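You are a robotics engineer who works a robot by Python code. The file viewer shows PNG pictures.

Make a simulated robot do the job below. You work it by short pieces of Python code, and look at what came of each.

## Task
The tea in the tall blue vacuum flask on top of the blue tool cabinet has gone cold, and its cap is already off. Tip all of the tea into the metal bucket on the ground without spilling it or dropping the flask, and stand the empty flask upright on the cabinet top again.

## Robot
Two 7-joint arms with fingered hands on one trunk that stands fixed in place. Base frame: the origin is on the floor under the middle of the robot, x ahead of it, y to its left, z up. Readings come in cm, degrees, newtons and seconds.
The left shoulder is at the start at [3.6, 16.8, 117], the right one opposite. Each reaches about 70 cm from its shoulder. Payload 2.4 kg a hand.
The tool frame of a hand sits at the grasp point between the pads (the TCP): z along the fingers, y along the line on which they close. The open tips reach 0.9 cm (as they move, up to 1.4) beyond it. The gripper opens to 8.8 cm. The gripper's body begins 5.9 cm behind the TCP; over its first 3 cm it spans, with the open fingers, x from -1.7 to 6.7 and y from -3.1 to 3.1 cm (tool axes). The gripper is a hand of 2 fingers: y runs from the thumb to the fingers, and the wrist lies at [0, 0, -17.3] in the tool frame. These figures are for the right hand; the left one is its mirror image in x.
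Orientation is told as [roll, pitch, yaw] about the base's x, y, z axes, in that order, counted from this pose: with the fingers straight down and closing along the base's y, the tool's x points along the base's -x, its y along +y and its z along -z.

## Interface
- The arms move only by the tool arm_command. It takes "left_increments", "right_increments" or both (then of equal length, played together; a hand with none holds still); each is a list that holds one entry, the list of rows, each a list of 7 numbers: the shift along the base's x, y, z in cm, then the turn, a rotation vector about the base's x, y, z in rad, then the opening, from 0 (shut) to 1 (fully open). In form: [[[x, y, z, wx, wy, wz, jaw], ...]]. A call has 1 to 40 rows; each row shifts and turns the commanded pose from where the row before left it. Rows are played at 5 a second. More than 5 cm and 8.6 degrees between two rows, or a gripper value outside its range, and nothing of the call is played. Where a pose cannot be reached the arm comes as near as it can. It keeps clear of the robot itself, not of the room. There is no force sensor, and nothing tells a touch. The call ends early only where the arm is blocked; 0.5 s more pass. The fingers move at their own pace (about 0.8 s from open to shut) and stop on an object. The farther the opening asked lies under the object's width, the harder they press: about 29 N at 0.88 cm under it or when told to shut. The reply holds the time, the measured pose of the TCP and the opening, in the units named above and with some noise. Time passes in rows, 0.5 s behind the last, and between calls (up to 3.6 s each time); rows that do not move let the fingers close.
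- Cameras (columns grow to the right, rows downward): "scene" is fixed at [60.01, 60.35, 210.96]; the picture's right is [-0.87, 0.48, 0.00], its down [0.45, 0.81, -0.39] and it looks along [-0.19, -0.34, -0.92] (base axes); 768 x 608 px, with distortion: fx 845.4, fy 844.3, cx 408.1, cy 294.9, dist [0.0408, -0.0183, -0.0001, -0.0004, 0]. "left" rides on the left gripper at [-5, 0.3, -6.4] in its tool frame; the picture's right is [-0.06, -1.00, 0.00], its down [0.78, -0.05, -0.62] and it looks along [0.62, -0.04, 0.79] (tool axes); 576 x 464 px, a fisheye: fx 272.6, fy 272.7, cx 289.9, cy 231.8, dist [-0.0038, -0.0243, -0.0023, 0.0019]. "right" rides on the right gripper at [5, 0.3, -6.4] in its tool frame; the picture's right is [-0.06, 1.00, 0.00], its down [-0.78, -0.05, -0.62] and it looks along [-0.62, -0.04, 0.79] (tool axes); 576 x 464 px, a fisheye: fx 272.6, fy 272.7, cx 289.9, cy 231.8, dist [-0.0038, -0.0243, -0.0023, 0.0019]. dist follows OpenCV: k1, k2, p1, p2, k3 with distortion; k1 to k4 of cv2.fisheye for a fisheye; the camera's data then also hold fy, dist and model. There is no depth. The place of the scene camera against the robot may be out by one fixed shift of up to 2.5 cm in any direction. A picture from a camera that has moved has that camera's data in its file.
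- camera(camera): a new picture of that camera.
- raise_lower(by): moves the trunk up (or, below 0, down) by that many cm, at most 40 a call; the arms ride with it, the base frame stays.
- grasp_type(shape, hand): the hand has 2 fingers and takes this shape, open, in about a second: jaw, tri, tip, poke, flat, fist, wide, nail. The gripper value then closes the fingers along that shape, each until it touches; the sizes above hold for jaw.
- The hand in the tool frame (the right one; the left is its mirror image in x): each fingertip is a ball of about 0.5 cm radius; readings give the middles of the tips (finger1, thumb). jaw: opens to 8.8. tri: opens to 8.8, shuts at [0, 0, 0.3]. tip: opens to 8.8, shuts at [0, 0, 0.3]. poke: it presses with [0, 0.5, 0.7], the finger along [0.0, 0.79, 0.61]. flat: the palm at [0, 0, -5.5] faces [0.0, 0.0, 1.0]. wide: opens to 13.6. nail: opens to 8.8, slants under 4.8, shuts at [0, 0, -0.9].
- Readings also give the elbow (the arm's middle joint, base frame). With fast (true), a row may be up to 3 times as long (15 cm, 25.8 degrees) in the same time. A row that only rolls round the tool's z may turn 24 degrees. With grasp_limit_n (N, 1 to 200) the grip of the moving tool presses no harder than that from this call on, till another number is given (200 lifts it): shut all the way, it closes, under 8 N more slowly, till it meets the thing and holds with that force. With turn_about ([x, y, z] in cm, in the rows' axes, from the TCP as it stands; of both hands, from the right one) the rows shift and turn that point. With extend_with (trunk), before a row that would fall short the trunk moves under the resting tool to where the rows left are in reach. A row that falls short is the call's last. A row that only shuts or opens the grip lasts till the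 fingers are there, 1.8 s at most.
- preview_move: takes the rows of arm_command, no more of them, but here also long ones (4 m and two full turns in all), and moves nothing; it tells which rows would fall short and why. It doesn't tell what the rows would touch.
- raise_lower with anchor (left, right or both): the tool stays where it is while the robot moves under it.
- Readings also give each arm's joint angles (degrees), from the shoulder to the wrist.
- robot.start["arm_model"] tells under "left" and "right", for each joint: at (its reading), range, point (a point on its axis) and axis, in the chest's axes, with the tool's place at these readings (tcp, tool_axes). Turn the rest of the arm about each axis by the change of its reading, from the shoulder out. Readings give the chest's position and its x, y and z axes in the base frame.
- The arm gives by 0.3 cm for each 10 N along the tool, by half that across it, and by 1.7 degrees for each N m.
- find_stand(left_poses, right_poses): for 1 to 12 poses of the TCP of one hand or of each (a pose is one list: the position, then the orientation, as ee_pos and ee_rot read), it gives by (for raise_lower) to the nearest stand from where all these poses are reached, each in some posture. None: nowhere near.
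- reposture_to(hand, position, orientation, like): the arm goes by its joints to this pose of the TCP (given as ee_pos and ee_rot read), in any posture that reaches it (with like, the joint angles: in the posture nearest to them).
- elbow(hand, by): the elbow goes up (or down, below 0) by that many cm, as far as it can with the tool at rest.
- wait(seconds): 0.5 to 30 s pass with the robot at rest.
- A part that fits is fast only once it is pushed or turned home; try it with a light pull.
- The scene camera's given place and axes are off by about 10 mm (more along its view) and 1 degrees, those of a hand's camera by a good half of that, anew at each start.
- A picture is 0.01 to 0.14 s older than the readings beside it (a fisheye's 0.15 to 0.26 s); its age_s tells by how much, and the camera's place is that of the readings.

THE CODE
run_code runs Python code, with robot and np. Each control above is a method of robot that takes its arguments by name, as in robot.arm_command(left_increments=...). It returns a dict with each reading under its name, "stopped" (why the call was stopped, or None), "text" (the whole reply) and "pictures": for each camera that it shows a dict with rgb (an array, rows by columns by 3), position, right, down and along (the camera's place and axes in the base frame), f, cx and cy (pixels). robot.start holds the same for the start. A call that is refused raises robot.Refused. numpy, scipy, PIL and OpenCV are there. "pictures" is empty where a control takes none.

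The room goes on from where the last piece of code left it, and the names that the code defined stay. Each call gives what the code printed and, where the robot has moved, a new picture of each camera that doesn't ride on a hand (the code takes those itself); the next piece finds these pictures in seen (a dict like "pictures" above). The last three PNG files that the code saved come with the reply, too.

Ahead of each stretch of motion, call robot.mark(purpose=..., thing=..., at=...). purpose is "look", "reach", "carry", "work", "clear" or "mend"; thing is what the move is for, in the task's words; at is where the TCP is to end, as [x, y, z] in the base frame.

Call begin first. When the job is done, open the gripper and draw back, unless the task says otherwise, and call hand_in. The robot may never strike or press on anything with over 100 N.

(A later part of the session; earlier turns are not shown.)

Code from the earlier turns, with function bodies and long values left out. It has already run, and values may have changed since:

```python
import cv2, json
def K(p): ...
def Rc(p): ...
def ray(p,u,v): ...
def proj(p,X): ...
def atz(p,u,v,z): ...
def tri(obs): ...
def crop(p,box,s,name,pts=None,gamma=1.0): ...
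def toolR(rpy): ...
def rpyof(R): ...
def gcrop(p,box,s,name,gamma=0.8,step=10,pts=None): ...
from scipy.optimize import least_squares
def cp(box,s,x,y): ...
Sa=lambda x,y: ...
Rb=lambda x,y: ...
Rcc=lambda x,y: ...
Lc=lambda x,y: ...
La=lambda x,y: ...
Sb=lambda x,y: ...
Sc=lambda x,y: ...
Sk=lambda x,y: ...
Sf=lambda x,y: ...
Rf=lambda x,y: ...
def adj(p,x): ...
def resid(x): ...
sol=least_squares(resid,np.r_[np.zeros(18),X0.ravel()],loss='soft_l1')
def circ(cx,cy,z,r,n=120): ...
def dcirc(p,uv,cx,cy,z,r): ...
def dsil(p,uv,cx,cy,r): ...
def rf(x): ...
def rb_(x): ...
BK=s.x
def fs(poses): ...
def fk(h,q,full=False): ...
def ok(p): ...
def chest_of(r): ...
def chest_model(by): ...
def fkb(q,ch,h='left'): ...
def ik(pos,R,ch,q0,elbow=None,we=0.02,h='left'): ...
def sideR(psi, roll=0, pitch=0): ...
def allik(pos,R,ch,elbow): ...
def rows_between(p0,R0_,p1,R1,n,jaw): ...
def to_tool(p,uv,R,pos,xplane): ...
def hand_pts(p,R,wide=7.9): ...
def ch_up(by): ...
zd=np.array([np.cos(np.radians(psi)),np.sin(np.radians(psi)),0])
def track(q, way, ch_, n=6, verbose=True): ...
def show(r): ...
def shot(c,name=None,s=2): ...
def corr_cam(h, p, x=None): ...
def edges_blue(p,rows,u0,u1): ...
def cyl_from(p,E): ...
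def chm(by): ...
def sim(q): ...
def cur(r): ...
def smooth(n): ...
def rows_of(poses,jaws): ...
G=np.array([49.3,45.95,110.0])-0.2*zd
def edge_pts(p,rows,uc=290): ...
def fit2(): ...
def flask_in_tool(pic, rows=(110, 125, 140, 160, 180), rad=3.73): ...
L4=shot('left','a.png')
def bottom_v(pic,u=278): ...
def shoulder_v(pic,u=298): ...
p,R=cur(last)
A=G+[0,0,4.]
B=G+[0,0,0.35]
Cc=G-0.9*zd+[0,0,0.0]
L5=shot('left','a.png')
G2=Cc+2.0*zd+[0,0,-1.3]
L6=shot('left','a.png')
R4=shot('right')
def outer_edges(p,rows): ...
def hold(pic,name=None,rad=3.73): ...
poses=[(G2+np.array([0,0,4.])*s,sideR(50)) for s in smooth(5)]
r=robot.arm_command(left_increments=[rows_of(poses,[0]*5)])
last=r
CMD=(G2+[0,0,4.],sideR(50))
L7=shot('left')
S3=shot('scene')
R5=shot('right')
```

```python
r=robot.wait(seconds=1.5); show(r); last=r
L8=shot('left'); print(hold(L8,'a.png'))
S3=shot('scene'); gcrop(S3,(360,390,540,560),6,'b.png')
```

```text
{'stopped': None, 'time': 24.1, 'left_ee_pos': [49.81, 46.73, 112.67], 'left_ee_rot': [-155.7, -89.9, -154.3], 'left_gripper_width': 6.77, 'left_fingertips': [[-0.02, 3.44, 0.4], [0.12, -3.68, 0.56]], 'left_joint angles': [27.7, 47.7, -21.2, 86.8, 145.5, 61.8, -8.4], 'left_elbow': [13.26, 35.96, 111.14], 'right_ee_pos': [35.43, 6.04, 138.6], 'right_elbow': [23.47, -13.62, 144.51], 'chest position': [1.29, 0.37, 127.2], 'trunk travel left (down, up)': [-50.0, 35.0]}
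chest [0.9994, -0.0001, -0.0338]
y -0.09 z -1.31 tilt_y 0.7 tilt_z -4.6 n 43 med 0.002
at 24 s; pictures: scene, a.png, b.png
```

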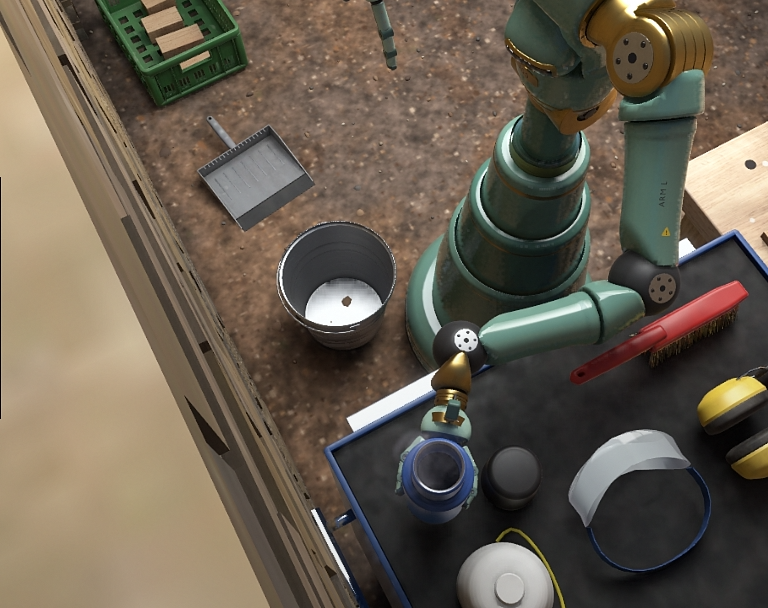

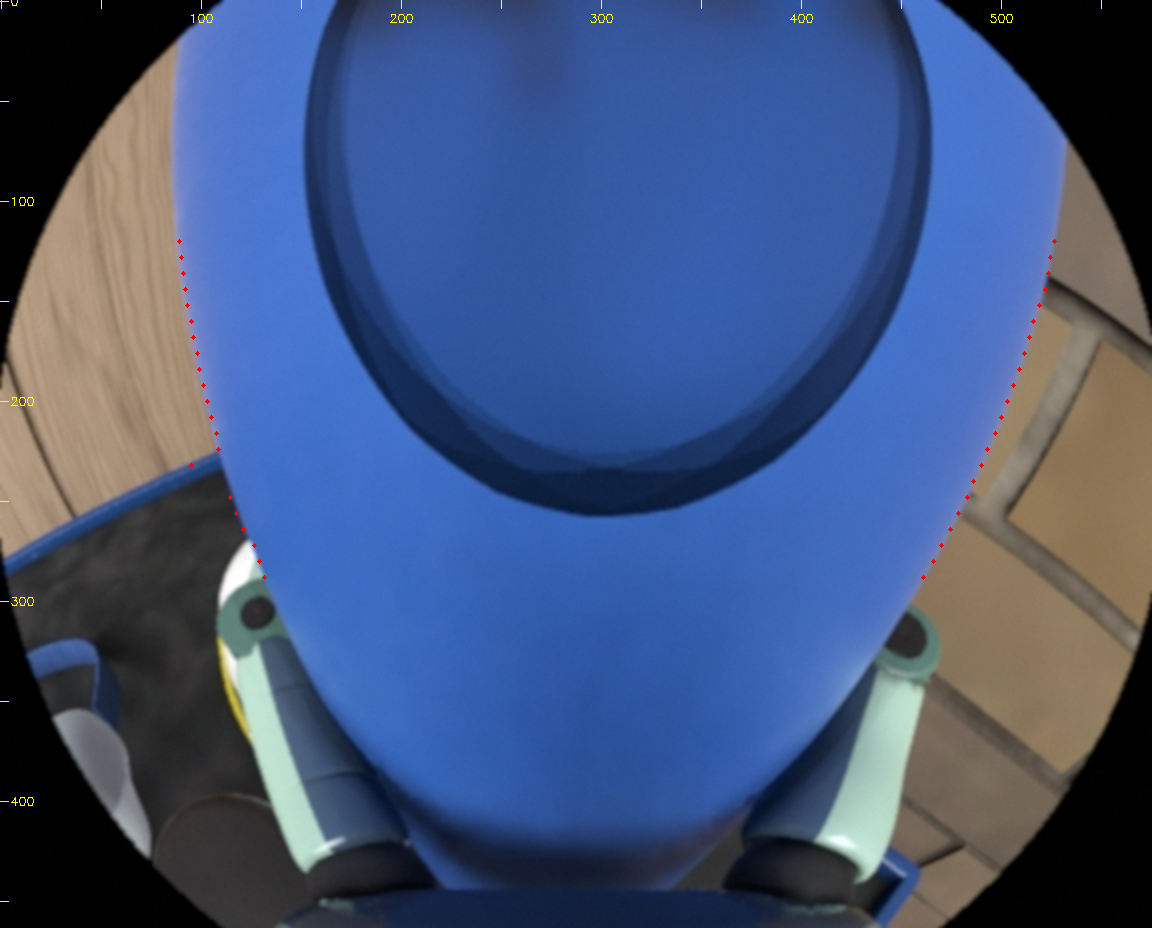

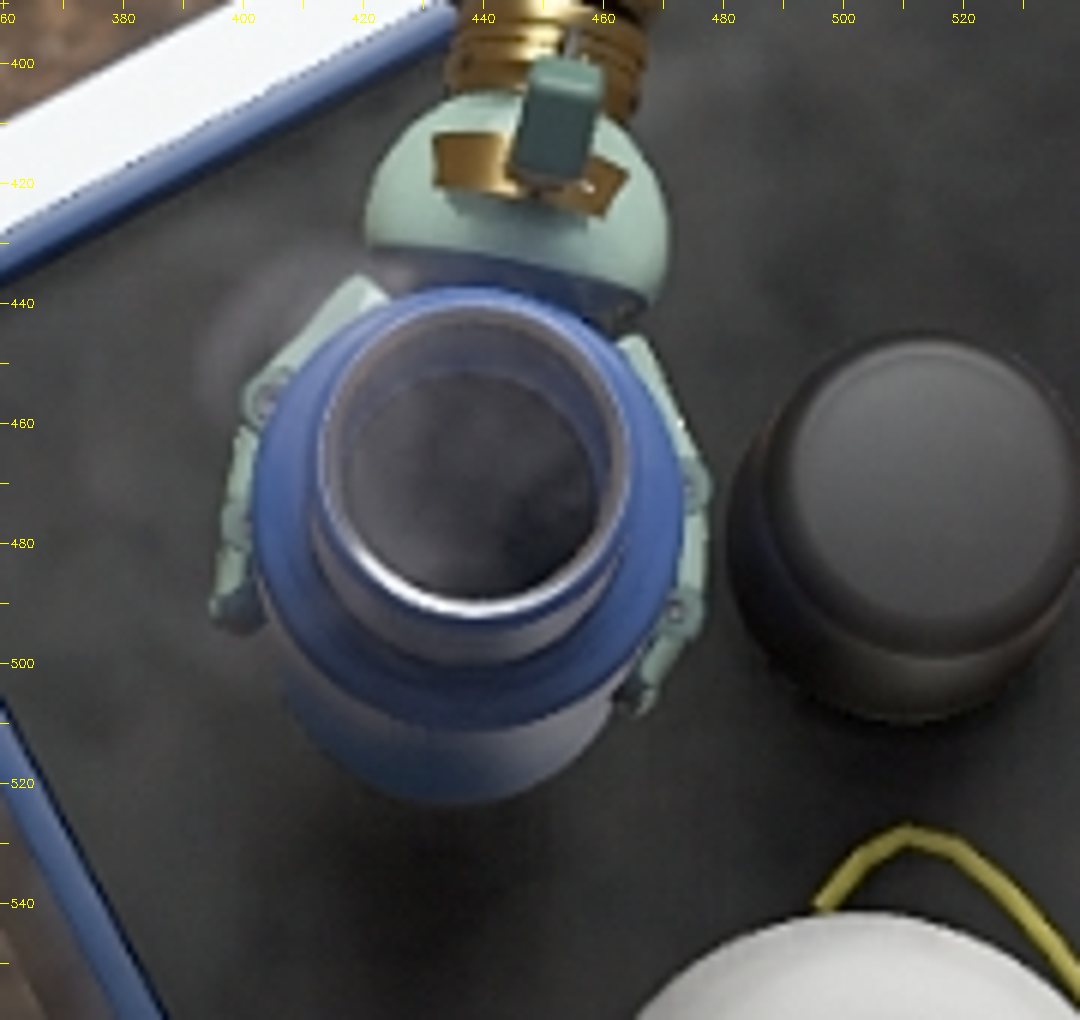

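```python
from scipy.interpolate import PchipInterpolator
import warnings; warnings.filterwarnings('ignore')
def spline(way,n,ease=None):
    way=np.array(way,float); d=np.r_[0,np.cumsum(np.sqrt((np.diff(way[:,:3],axis=0)**2).sum(1)+(0.4*np.diff(way[:,3:],axis=0)**2*0.4).sum(1)))]
    f=PchipInterpolator(d/d[-1],way,axis=0); W=f(smooth(n) if ease is None else ease); return W
def poses_of(W): return [(w[:3].copy(),sideR(w[3],w[4],w[5])) for w in W]
def chk(rows):
    a=np.array(rows); print('rows',len(a),'max step %.1f cm %.1f deg'%(np.linalg.norm(a[:,:3],axis=1).max(),np.degrees(np.linalg.norm(a[:,3:6],axis=1).max())))
HI=[44.7,-9.2,92,-40,0,-4.6]
way=[[*CMD[0],50,0,0],[49,35,113,42,0,-1.5],[47.7,21,112,25,0,-3.5],[46.3,7,104,-3,0,-4.6],HI]
W=spline(way,26); rows=rows_of(poses_of(W),[0]*26); chk(rows)
print(robot.preview_move(left_increments=[rows])['text'])
q=np.array(last['left_joint angles']); CH1=chest_of(last)
for i,(pos,Rw) in enumerate(poses_of(W)):
    q,e,J=ik(pos,Rw,CH1,q)
    if i%3==2: print(pos.round(0),q.round(0),round(e,2),J[3].round(0))
for by in(0,-10,-20,-30,-40):
    q,e,J=ik(np.array([44.7,-9.2,92+by-10.]),sideR(-40,0,-4.6),chm(by),q); print(by,q.round(0),round(e,2),J[3].round(0))
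LIP=np.array([-12.3,-2.9,-0.3])
def pour_pose(lip,th,psi=-40,pitch=0):
    Rw=sideR(psi,th,pitch); return np.array(lip)-Rw@LIP,Rw
PP=[pour_pose([36.8,-18.6,z],th) for th,z in((55,40),(70,36),(90,33),(115,31),(140,31))]
for pos,Rw in PP:
    q,e,J=ik(pos,Rw,chm(-40),q); print(pos.round(1),q.round(0),round(e,2),J[3].round(0),J[5].round(0),fs([[*pos,*rpyof(Rw)]])['text'])
```

```text
rows 26 max step 3.7 cm 6.4 deg
every row is in reach
left fingertips at the last pose, as now bent (base frame): [[47.2, -6.7, 92.1], [42.6, -12.3, 92.1]]
[ 50.  46. 113.] [ 28.  47. -22.  87. 145.  63.  -9.] 0.0 [ 14.  36. 111.]
[ 49.  40. 113.] [ 26.  44. -24.  96. 143.  68. -11.] 0.0 [ 14.  35. 110.]
[ 49.  32. 113.] [ 25.  39. -30. 106. 139.  73. -14.] 0.0 [ 14.  33. 108.]
[ 48.  21. 112.] [ 24.  33. -39. 113. 133.  71. -16.] 0.0 [ 14.  30. 106.]
[ 47.  12. 107.] [ 22.  29. -49. 109. 124.  59.  -7.] 0.0 [ 13.  28. 105.]
[ 46.   3. 101.] [ 23.  24. -58.  96. 111.  44.   9.] 0.0 [ 13.  26. 104.]
[45. -4. 97.] [ 28.  18. -69.  79.  92.  36.  34.] 0.0 [ 16.  23. 104.]
[45. -8. 93.] [ 35.  12. -81.  62.  78.  38.  57.] 0.0 [ 18.  20. 105.]
[45. -9. 92.] [ 38.   8. -86.  55.  73.  40.  66.] 0.0 [ 19.  18. 105.]
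0 [ 39.   9. -85.  57.  73.  40.  64.] 0.0 [19. 18. 95.]
-10 [ 39.  11. -83.  63.  74.  39.  59.] 0.0 [20. 20. 84.]
-20 [ 40.  13. -81.  68.  74.  38.  54.] 0.0 [21. 20. 74.]
-30 [ 41.  15. -80.  72.  74.  38.  51.] 0.0 [21. 21. 63.]
-40 [ 42.  16. -79.  76.  74.  38.  47.] 0.0 [22. 22. 53.]
[44.6 -9.8 35.3] [ 41.   6. -79.  53.  62.  41.   8.] 0.0 [21. 17. 52.] [31.  1. 35.] by: -50.0
[45.1 -9.2 34.5] [ 41.   5. -79.  49.  58.  43.  -3.] 0.0 [22. 17. 52.] [32.  2. 35.] by: -50.0
[44.9 -9.4 35.9] [ 38.   8. -74.  56.  56.  38. -26.] 0.0 [21. 18. 52.] [32.  2. 36.] by: -50.0
[ 43.4 -11.2  38.8] [ 30.   7. -62.  69.  52.  27. -60.] 0.0 [17. 18. 51.] [30. -0. 39.] by: -50.0
[ 40.7 -14.4  42.3] [ 18.   0. -49.  80.  39.  15. -89.] 0.0 [12. 15. 50.] [27. -3. 42.] by: None
at 24 s; pictures: scene
```

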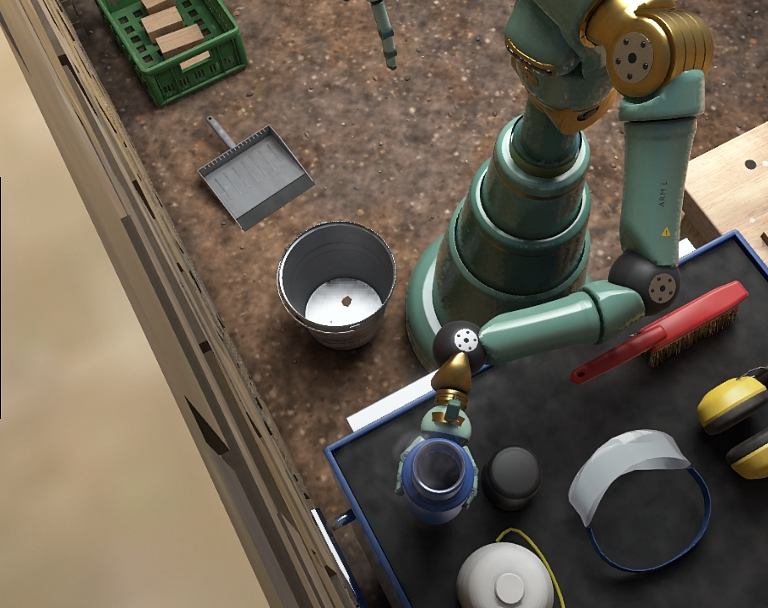

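```python
BC=BK[:2]
def lip_xy(psi,back): return BC-back*np.array([np.sin(np.radians(psi)),-np.cos(np.radians(psi))])
for th,z in((55,40),(70,36),(90,33),(115,31),(130,31),(145,31),(145,29),(160,30)):
    line=[]
    for ps in(-40,-45,-50,-55,-60,-70):
        pos,Rw=pour_pose([*lip_xy(ps,4),z],th,ps); w=pos-17.3*Rw[:,2]
        line.append('%d:%s(w %.0f,%.0f,%.0f)'%(ps,'ok' if fs([[*pos,*rpyof(Rw)]]).get('by') is not None else 'NO',*w))
    print(th,z,*line)
```

```text
55 40 -40:ok(w 31,1,35) -45:ok(w 33,1,35) -50:NO(w 35,1,35) -55:NO(w 37,1,35) -60:NO(w 39,1,35) -70:NO(w 43,-0,35)
70 36 -40:ok(w 32,2,35) -45:ok(w 34,2,35) -50:NO(w 36,2,35) -55:NO(w 38,2,35) -60:NO(w 40,1,35) -70:NO(w 44,-0,35)
90 33 -40:ok(w 32,2,36) -45:ok(w 34,2,36) -50:ok(w 36,2,36) -55:NO(w 38,2,36) -60:NO(w 40,1,36) -70:NO(w 44,-0,36)
115 31 -40:ok(w 30,-0,39) -45:ok(w 32,0,39) -50:ok(w 34,0,39) -55:ok(w 36,0,39) -60:ok(w 38,-0,39) -70:NO(w 41,-1,39)
130 31 -40:ok(w 29,-2,41) -45:ok(w 30,-2,41) -50:ok(w 32,-1,41) -55:ok(w 34,-1,41) -60:ok(w 36,-1,41) -70:ok(w 39,-2,41)
145 31 -40:NO(w 27,-4,43) -45:NO(w 28,-4,43) -50:ok(w 30,-3,43) -55:ok(w 32,-3,43) -60:ok(w 33,-3,43) -70:ok(w 37,-3,43)
145 29 -40:NO(w 27,-4,41) -45:NO(w 28,-4,41) -50:ok(w 30,-3,41) -55:ok(w 32,-3,41) -60:ok(w 33,-3,41) -70:ok(w 37,-3,41)
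160 30 -40:NO(w 25,-7,43) -45:NO(w 26,-6,43) -50:NO(w 27,-5,43) -55:NO(w 29,-5,43) -60:ok(w 30,-4,43) -70:ok(w 34,-4,43)
at 24 s; pictures: scene
```

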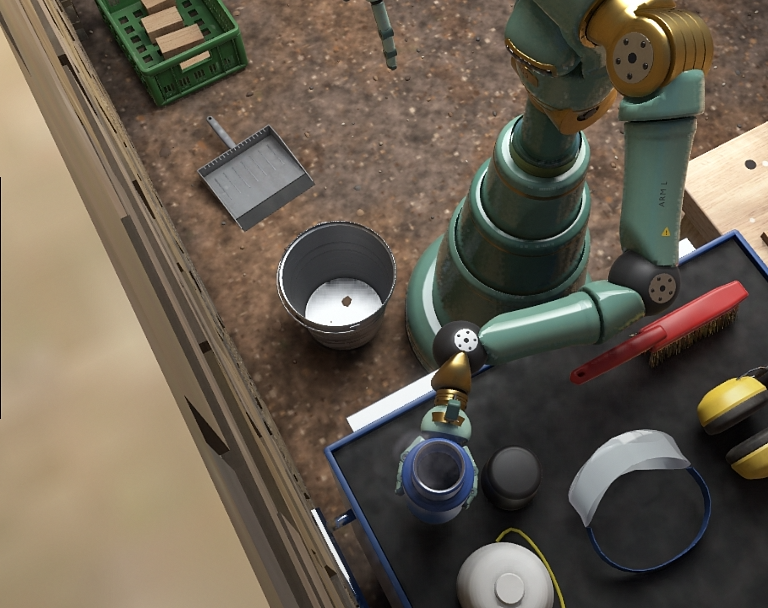

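```python
HI=[45.3,-10,93,-45,0,-4.6]
way=[[*CMD[0],50,0,0],[49,35,113,42,0,-1.5],[47.7,21,112,25,0,-3.5],[46.5,7,104.5,-5,0,-4.6],HI]
W=spline(way,26); rows=rows_of(poses_of(W),[0]*26); chk(rows)
pv=robot.preview_move(left_increments=[rows])['text']; print(pv); assert 'every row is in reach' in pv
robot.mark(purpose='carry',thing='blue vacuum flask',at=[45.3,-10.0,43.0])
r=robot.arm_command(left_increments=[rows]); show(r); last=r; CMD=poses_of(W)[-1]
L9=shot('left'); print(hold(L9,'a.png'))
R6=shot('right','b.png')
```

```text
rows 26 max step 3.7 cm 7.0 deg
every row is in reach
left fingertips at the last pose, as now bent (base frame): [[48.0, -7.8, 93.1], [43.0, -12.9, 93.1]]
{'stopped': None, 'time': 30.4, 'left_ee_pos': [45.26, -9.98, 93.1], 'left_ee_rot': [-178.2, -85.3, 133.1], 'left_gripper_width': 6.73, 'left_fingertips': [[-0.02, 3.44, 0.4], [0.01, -3.8, 0.52]], 'left_joint angles': [40.0, 9.2, -85.7, 55.8, 66.2, 36.6, 72.9], 'left_elbow': [19.47, 18.46, 105.77], 'right_ee_pos': [35.5, 5.9, 138.5], 'right_elbow': [23.35, -13.05, 144.06], 'chest position': [1.3, 0.05, 127.04], 'trunk travel left (down, up)': [-50.0, 35.0]}
chest [0.9994, 0.0, -0.034]
["left joints allow a turn about the tool's z of: [300.0, -100.0]"]
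y 4.70 z -5.57 tilt_y 22.7 tilt_z -25.2 n 22 med 0.000
at 30 s; pictures: scene, a.png, b.png
```

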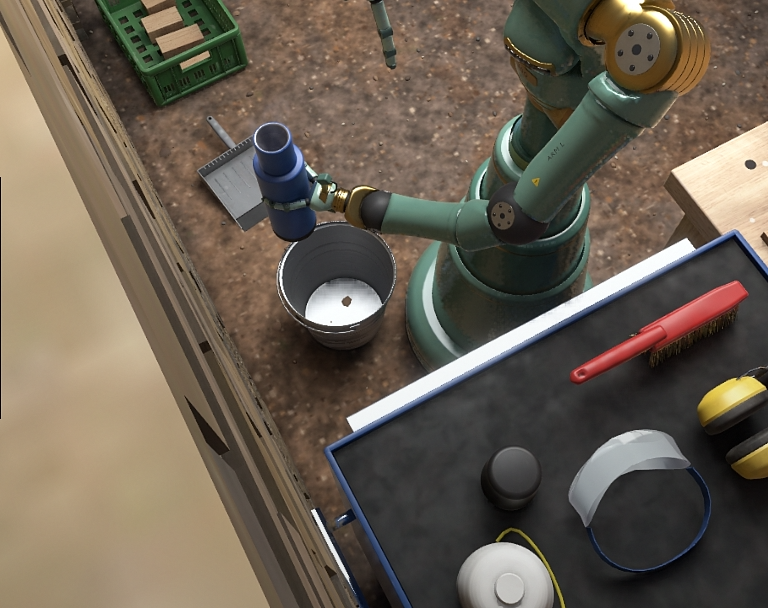

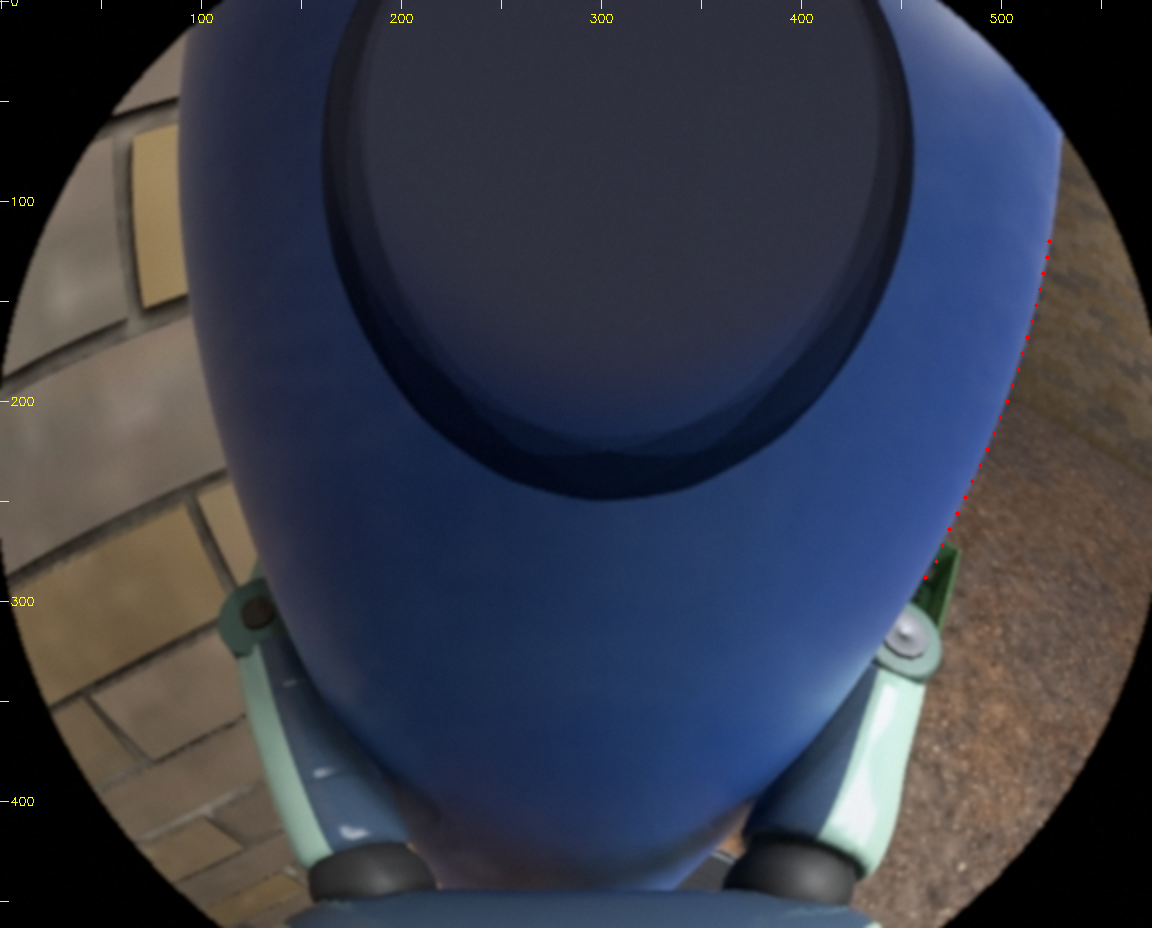

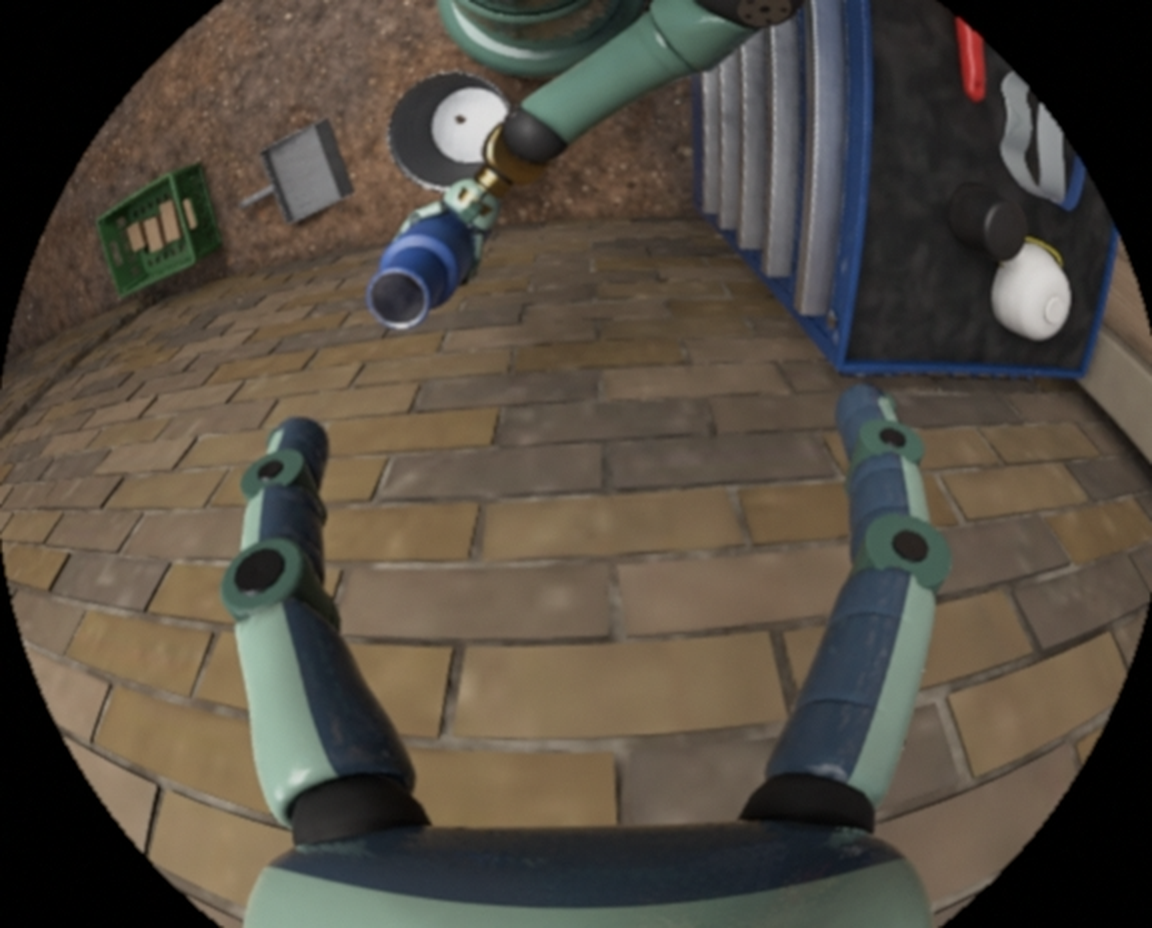

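```python
EREF=np.array(outer_edges(L8,range(120,290,8)))
EREF=EREF[~((EREF[:,0]<100)&(EREF[:,1]>225))]
def outer_edges(p,rows=None,win=14):
    a=cv2.GaussianBlur(p['rgb'].astype(float),(0,0),1.0); out=[]
    for u,v in EREF:
        u0=int(round(u)); v=int(v); s=a[v,u0-win:u0+win+1]; g=np.linalg.norm(s[2:]-s[:-2],axis=1); k=int(g.argmax())
        if 0<k<len(g)-1 and g[k]>8:
            out.append((u0-win+1+k+0.5*(g[k-1]-g[k+1])/(g[k-1]-2*g[k]+g[k+1]),v))
    return out
print('before carry',hold(L8)); print('after carry ',hold(L9))
r=robot.raise_lower(by=-40); show(r); last=r
assert r['stopped'] is None and r['left_elbow'][1]<23 and abs(r['left_ee_pos'][2]-53)<1.5
r=robot.raise_lower(by=-10); show(r); last=r
L10=shot('left'); print(hold(L10,'a.png'))
R7=shot('right','b.png')
```

```text
before carry y -0.10 z -1.33 tilt_y 0.5 tilt_z -4.7 n 41 med 0.001
after carry  y -0.12 z -1.32 tilt_y 0.4 tilt_z -5.1 n 42 med 0.001
{'stopped': None, 'time': 35.9, 'left_ee_pos': [45.22, -10.02, 53.17], 'left_ee_rot': [-178.7, -85.5, 133.6], 'left_gripper_width': 6.73, 'left_fingertips': [[-0.02, 3.44, 0.4], [0.01, -3.8, 0.52]], 'left_joint angles': [32.7, 12.2, -60.4, 74.9, 42.5, 22.2, 69.6], 'left_elbow': [18.03, 20.18, 61.23], 'right_ee_pos': [35.3, 5.84, 98.61], 'right_elbow': [29.61, -15.34, 104.17], 'chest position': [7.25, 0.06, 87.1], 'trunk travel left (down, up)': [-10.0, 75.0]}
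chest [0.9601, 0.0, -0.2796]
{'stopped': None, 'time': 37.7, 'left_ee_pos': [45.23, -9.99, 43.06], 'left_ee_rot': [-177.0, -85.7, 132.0], 'left_gripper_width': 6.73, 'left_fingertips': [[-0.02, 3.44, 0.4], [-0.04, -3.7, 0.4]], 'left_joint angles': [32.1, 12.6, -55.6, 81.7, 37.0, 18.5, 68.8], 'left_elbow': [17.57, 20.44, 50.18], 'right_ee_pos': [35.23, 5.88, 88.82], 'right_elbow': [32.11, -15.81, 93.93], 'chest position': [10.02, 0.02, 77.01], 'trunk travel left (down, up)': [0.0, 85.0]}
chest [0.9213, -0.0001, -0.3889]
y -0.12 z -1.32 tilt_y 0.4 tilt_z -5.3 n 39 med 0.001
at 38 s; pictures: scene, a.png, b.png
```

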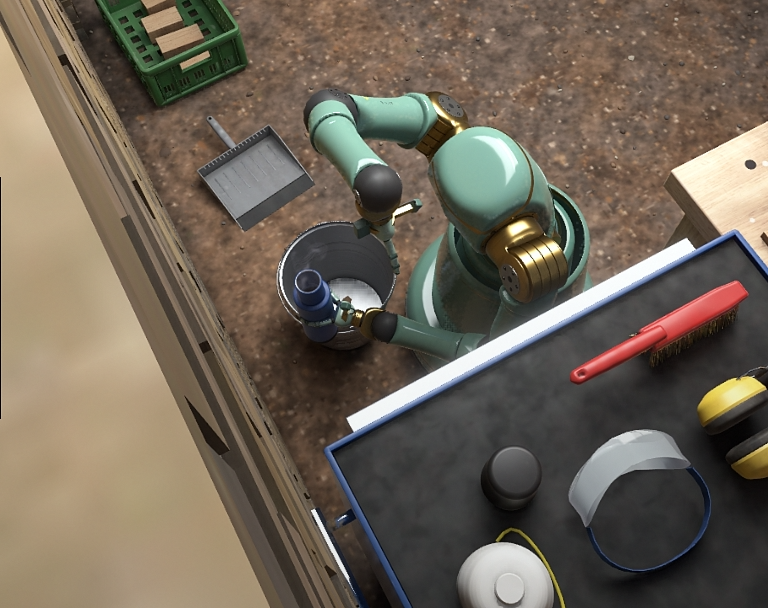

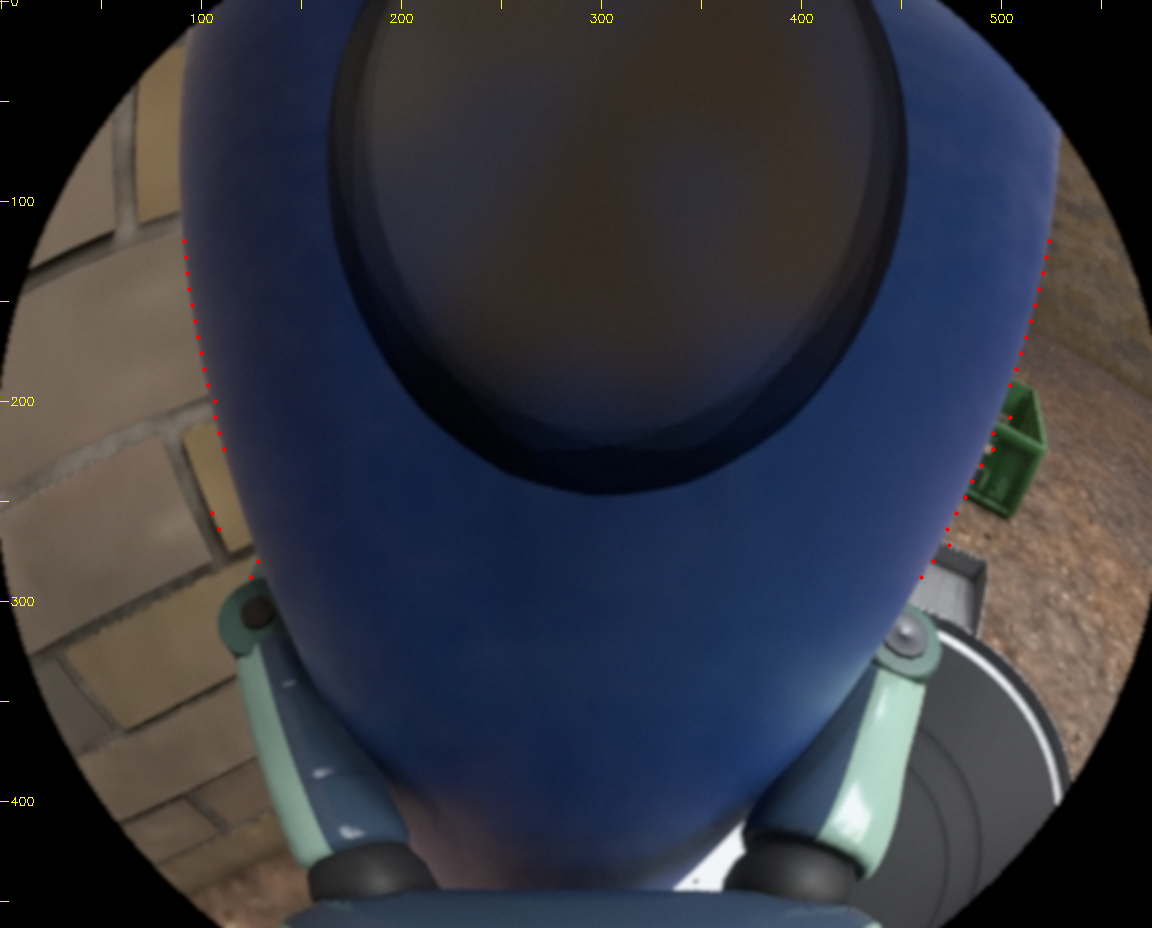

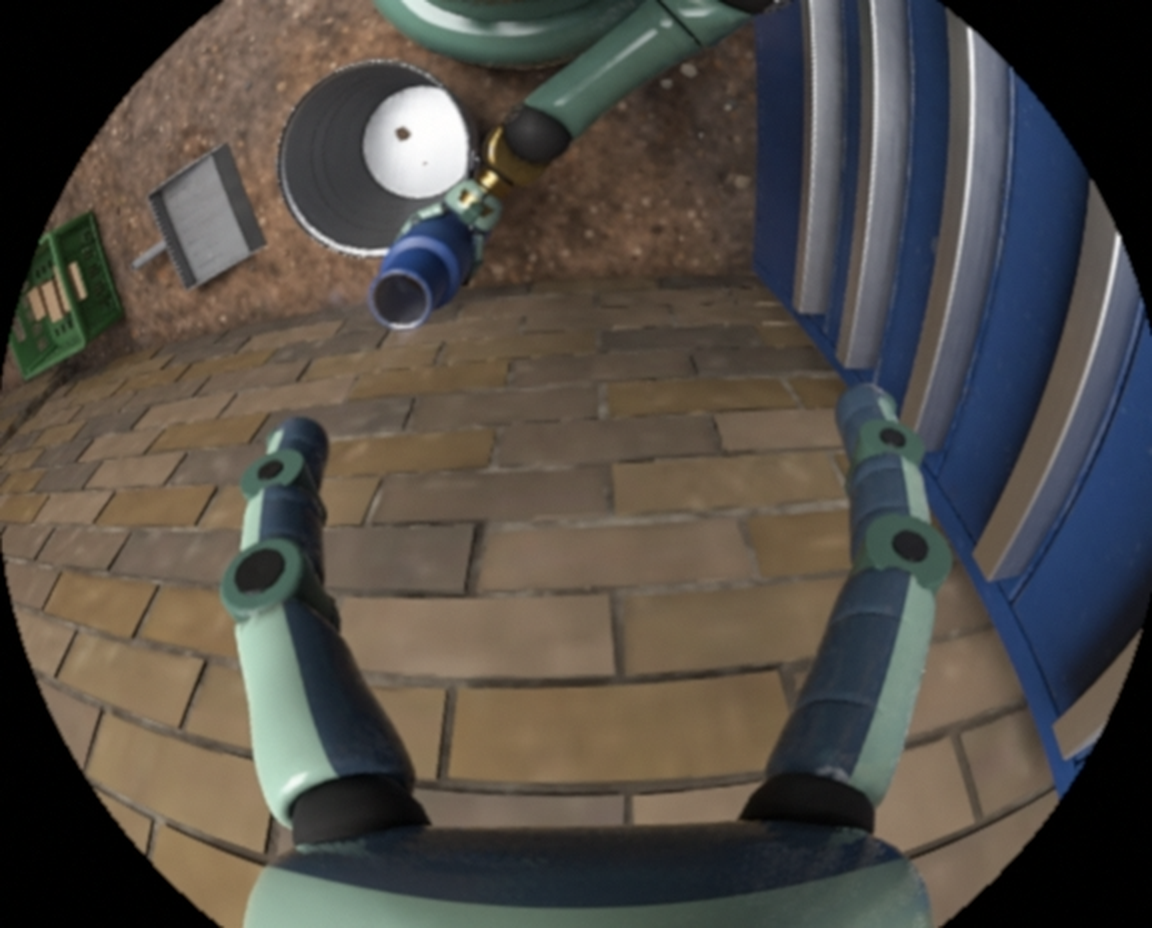

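```python
R7c=corr_cam('right',R7); L10c=corr_cam('left',L10); S7c=adj(seen['scene'],sol.x[:6])
p,R=cur(last)
def flask_model(p,R,tz=-5.3,ty=0.4,c=(0,-0.12,-1.32)):
    a=np.array([1,np.radians(ty),np.radians(tz)]); a/=np.linalg.norm(a); e1=np.cross(a,[0,0,1.]); e1/=np.linalg.norm(e1); e2=np.cross(a,e1)
    t=np.linspace(0,2*np.pi,36,endpoint=False)[:,None]; ring=lambda s,r_: np.array(c)+a*s+r_*(np.cos(t)*e1+np.sin(t)*e2)
    return [p+x@R.T for x in(ring(-12.35,2.65),ring(-6.6,3.75),ring(12.1,3.75))]
m=np.vstack(flask_model(p,R)+[circ(*BK,60)])
gcrop(R7c,(120,10,300,190),6,'a.png',pts=proj(R7c,m)); gcrop(S7c,(260,200,420,370),6,'b.png',pts=proj(S7c,m)); gcrop(L10c,(380,280,576,464),5,'c.png',pts=proj(L10c,circ(*BK,120)))
LIP=np.array([-12.3,-2.85,-0.2])
# tilt, heading, hand pitch, lip height, lip's distance short of the bucket's middle
KEY=np.array([[55,-45,0,41,4.5],[70,-45,0,36.5,4],[90,-45,0,33,4],[115,-49,0,31,4],[130,-54,0,30.5,3.5],[148,-60,0,30,3]],float)
fK=PchipInterpolator(KEY[:,0],KEY,axis=0)
def pp_(th):
    k=fK(th); return pour_pose([*lip_xy(k[1],k[4]),k[3]],th,k[1],k[2])
START=(np.array([45.3,-10,43.]),sideR(-45,0,-4.6))
def lead(th):
    # from upright to the 55 degree pose: sink only as the flask's foot swings up and out
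    if th>=55: return pp_(th)
    f=th/55; p55,_=pp_(55); pos=START[0]+(p55-START[0])*np.array([f,f,f**1.6]); return pos,sideR(-45,th,-4.6*(1-f))
def rim_gap(pos,Rw):
    rings=flask_model(pos,Rw); X=np.vstack([rings[1]+(rings[2]-rings[1])*s for s in np.linspace(0,1,12)]+[rings[0]]+[pos+np.array([[0,-4.7,-1.5],[0,-4.7,-3.5],[-7,0,-7],[-7,-1,-6],[0,-4.2,-17.3]])@Rw.T])
    d=np.hypot(np.hypot(X[:,0]-BC[0],X[:,1]-BC[1])-14,X[:,2]-25.3); return d.min(),X[:,0].max()
q=np.array(last['left_joint angles']); CH2=chest_of(last)
for th in(0,10,20,30,40,55,70,80,90,105,115,130,140,148):
    pos,Rw=lead(th); q,e,J=ik(pos,Rw,CH2,q); print(th,pos.round(1),'lip',(pos+Rw@LIP).round(1),'gap %.1f xmax %.1f'%rim_gap(pos,Rw),q.round(0),round(e,2),J[3].round(0))
ths=np.linspace(0,148,31); print(robot.preview_move(left_increments=[rows_of([lead(t) for t in ths],[0]*30)])['text'])
```

```text
0 [ 45.3 -10.   43. ] lip [ 42.4 -11.2  55.2] gap 5.5 xmax 48.0 [ 33.  13. -56.  80.  37.  20.  70.] 0.0 [18. 20. 50.]
10 [ 45.4 -10.1  42.6] lip [ 41.2 -12.9  54.1] gap 4.6 xmax 49.4 [ 32.  12. -55.  79.  33.  19.  63.] 0.0 [18. 20. 50.]
20 [ 45.5 -10.2  41.7] lip [ 40.1 -14.5  52.2] gap 4.6 xmax 50.7 [ 32.  11. -54.  77.  29.  19.  56.] 0.0 [18. 19. 50.]
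30 [ 45.6 -10.2  40.5] lip [ 39.1 -15.9  49.7] gap 5.7 xmax 51.9 [ 32.   9. -53.  73.  24.  20.  50.] 0.0 [18. 19. 50.]
40 [ 45.7 -10.3  39. ] lip [ 38.3 -17.2  46.5] gap 6.7 xmax 53.0 [ 33.   8. -53.  69.  20.  22.  44.] 0.0 [18. 18. 50.]
55 [ 45.8 -10.4  36.3] lip [ 37.4 -18.6  41. ] gap 6.5 xmax 54.2 [ 34.   4. -52.  59.  15.  27.  33.] 0.0 [19. 16. 50.]
70 [ 46.  -10.2  35. ] lip [ 37.  -18.9  36.5] gap 5.3 xmax 55.3 [ 35.   2. -51.  52.  10.  31.  22.] 0.0 [19. 15. 50.]
80 [ 46.1 -10.1  35.1] lip [ 37.  -18.9  34.5] gap 5.5 xmax 55.7 [ 34.   2. -49.  53.   6.  31.  14.] 0.0 [19. 15. 50.]
90 [ 45.9 -10.4  35.8] lip [ 37.  -18.9  33. ] gap 6.3 xmax 55.5 [ 32.   2. -47.  56.   3.  28.   6.] 0.0 [18. 15. 50.]
105 [ 45.4 -11.5  37.5] lip [ 37.1 -19.   31.6] gap 7.6 xmax 55.1 [ 30.   2. -46.  63.  -3.  23.  -5.] 0.0 [17. 16. 50.]
115 [ 44.8 -12.7  38.8] lip [ 37.2 -19.1  31. ] gap 8.4 xmax 54.4 [ 30.   2. -47.  67.  -8.  20. -11.] 0.0 [17. 16. 50.]
130 [ 43.3 -15.4  40.6] lip [ 37.  -19.7  30.5] gap 9.7 xmax 52.4 [ 31.   2. -50.  71. -15.  17. -18.] 0.0 [17. 16. 50.]
140 [ 41.8 -17.1  41.5] lip [ 36.9 -20.   30.2] gap 10.7 xmax 50.3 [ 31.   2. -53.  74. -19.  15. -23.] 0.0 [17. 16. 50.]
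148 [ 40.4 -18.4  41.9] lip [ 36.8 -20.2  30. ] gap 11.4 xmax 48.2 [ 31.   2. -55.  75. -23.  14. -27.] 0.0 [17. 15. 50.]
every row is in reach
left fingertips at the last pose, as now bent (base frame): [[38.0, -20.2, 43.8], [43.3, -17.2, 40.0]]
at 38 s; pictures: scene, a.png, b.png, c.png
```

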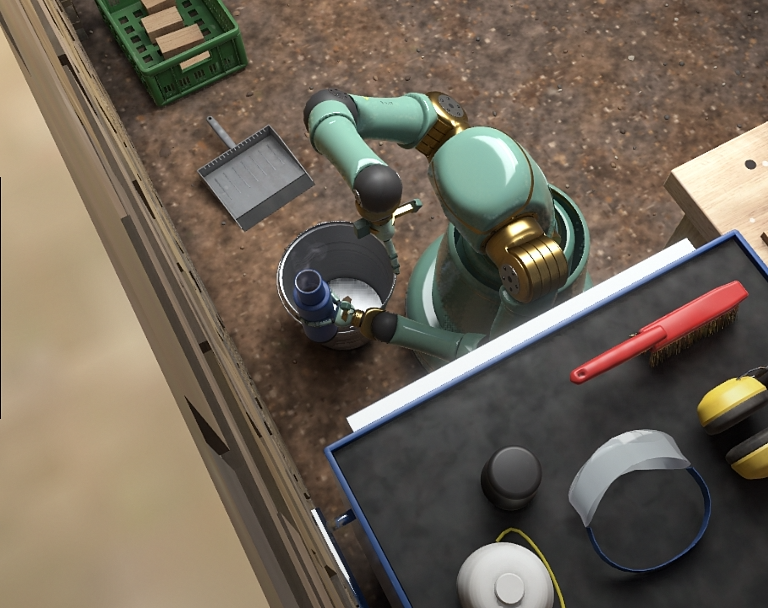

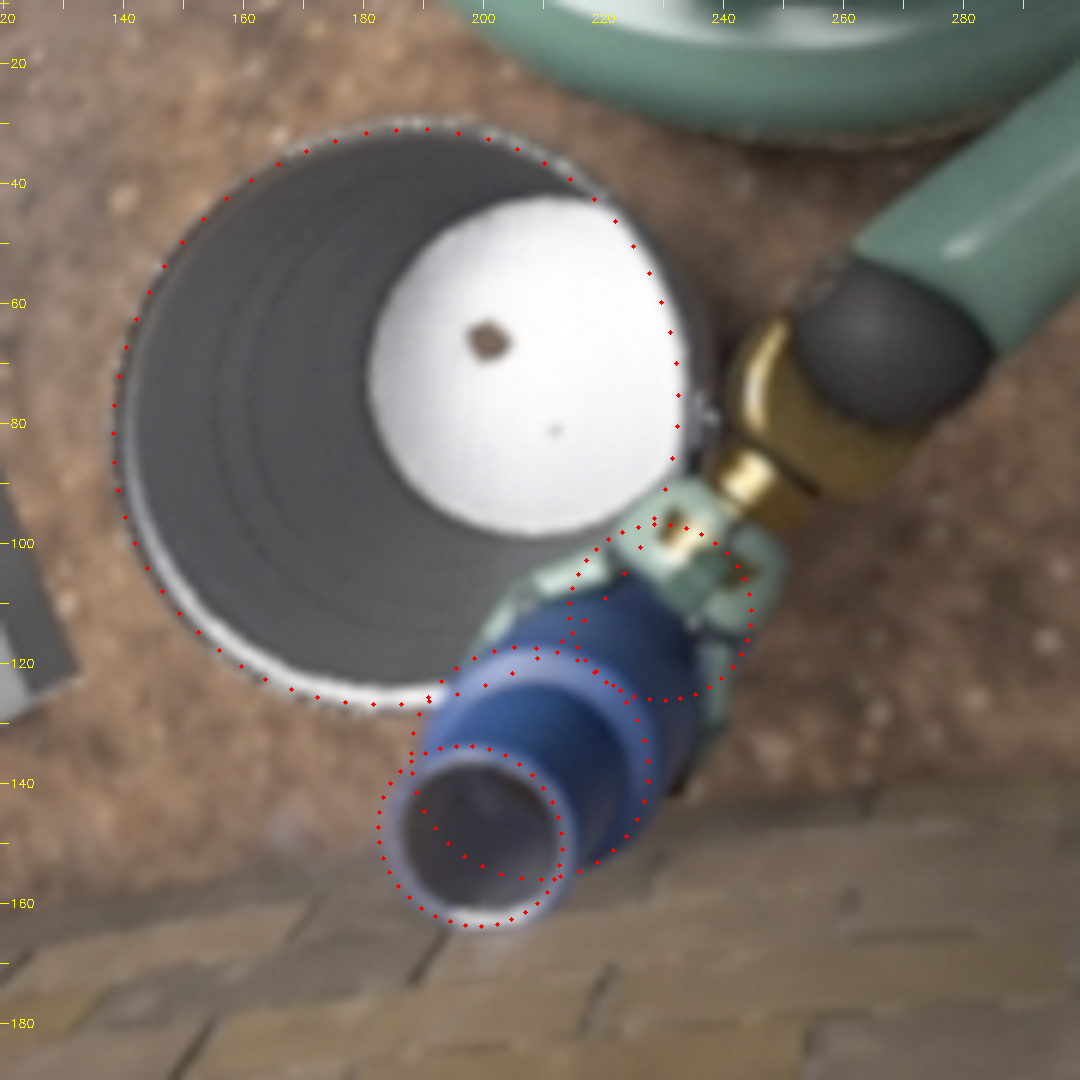

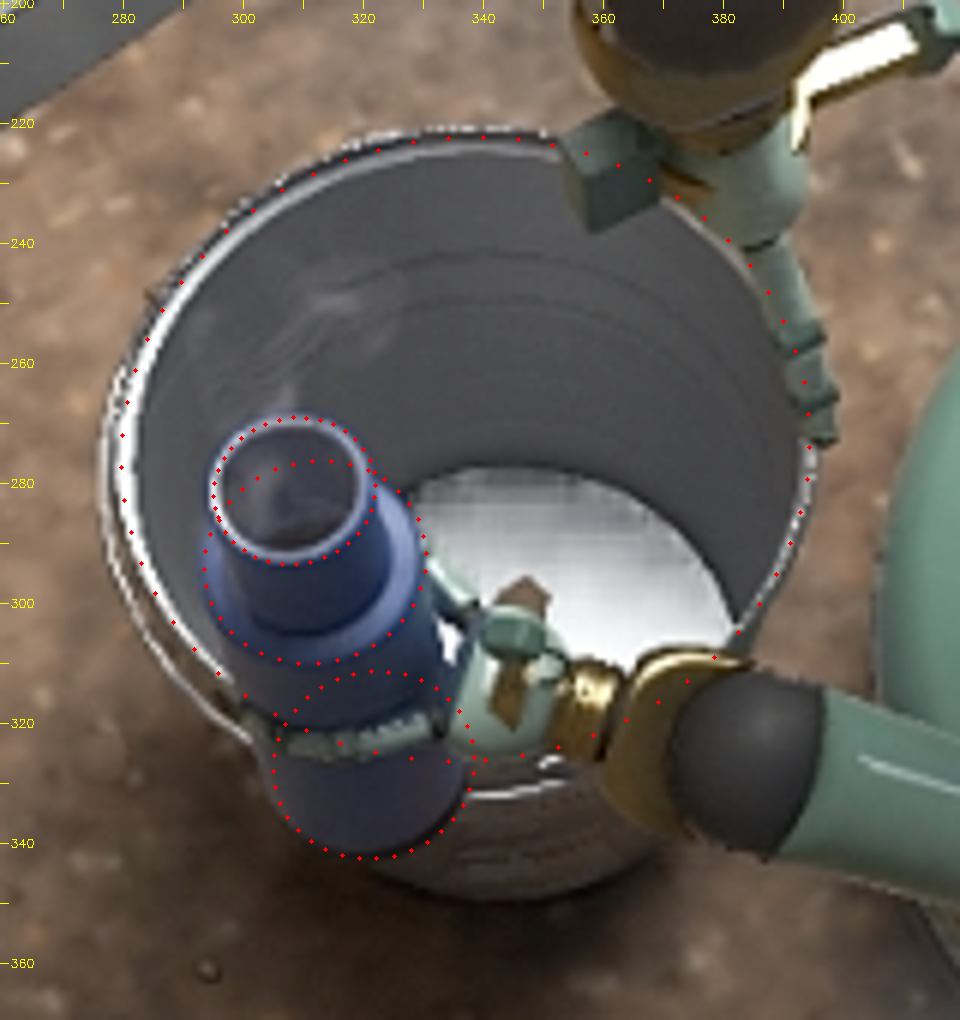

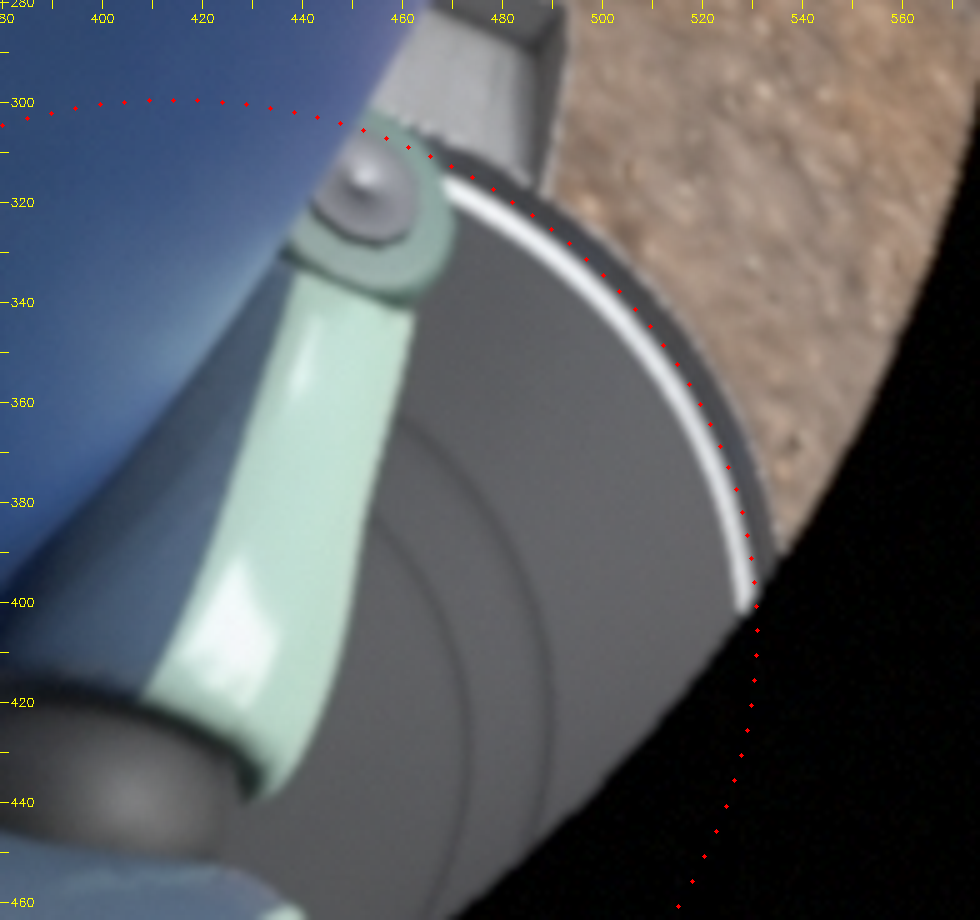

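```python
steps=np.r_[1.5,3.5,5.5,6.5,7,7,7,6.5,5.5,4.5,3.5,2.5,2,1.5,[1.0]*16]
ths=np.r_[0,np.cumsum(steps)]; print(ths[-1])
rows=rows_of([lead(t) for t in ths],[0]*len(steps)); chk(rows)
robot.mark(purpose='work',thing='tea into the metal bucket',at=[float(v) for v in lead(148)[0].round(1)])
r=robot.arm_command(left_increments=[rows]); show(r); last=r; TH=ths[-1]
def look():
    Lq=shot('left'); print(hold(Lq,'c.png')); Rq=shot('right'); Sq=shot('scene')
    gcrop(Rq,(120,10,300,190),5,'a.png'); gcrop(Sq,(250,200,420,380),5,'b.png'); return Lq,Rq,Sq
pics=look()
```

```text
80.0
rows 30 max step 1.1 cm 7.0 deg
{'stopped': None, 'time': 44.5, 'left_ee_pos': [46.02, -10.03, 35.24], 'left_ee_rot': [90.1, -10.0, -135.1], 'left_gripper_width': 6.67, 'left_fingertips': [[-0.04, 3.43, 0.37], [-0.06, -3.89, 0.4]], 'left_joint angles': [33.0, 1.7, -48.2, 54.1, 5.0, 30.2, 14.5], 'left_elbow': [17.78, 15.95, 49.84], 'right_ee_pos': [35.21, 5.94, 88.62], 'right_elbow': [32.0, -15.96, 94.07], 'chest position': [10.04, 0.01, 77.0], 'trunk travel left (down, up)': [0.0, 85.0]}
chest [0.9212, 0.0, -0.3891]
["left joints allow a turn about the tool's z of: [40.0, -180.0]"]
y -0.10 z -1.45 tilt_y -0.7 tilt_z -5.0 n 38 med 0.024
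at 45 s; pictures: scene, c.png, a.png, b.png
```

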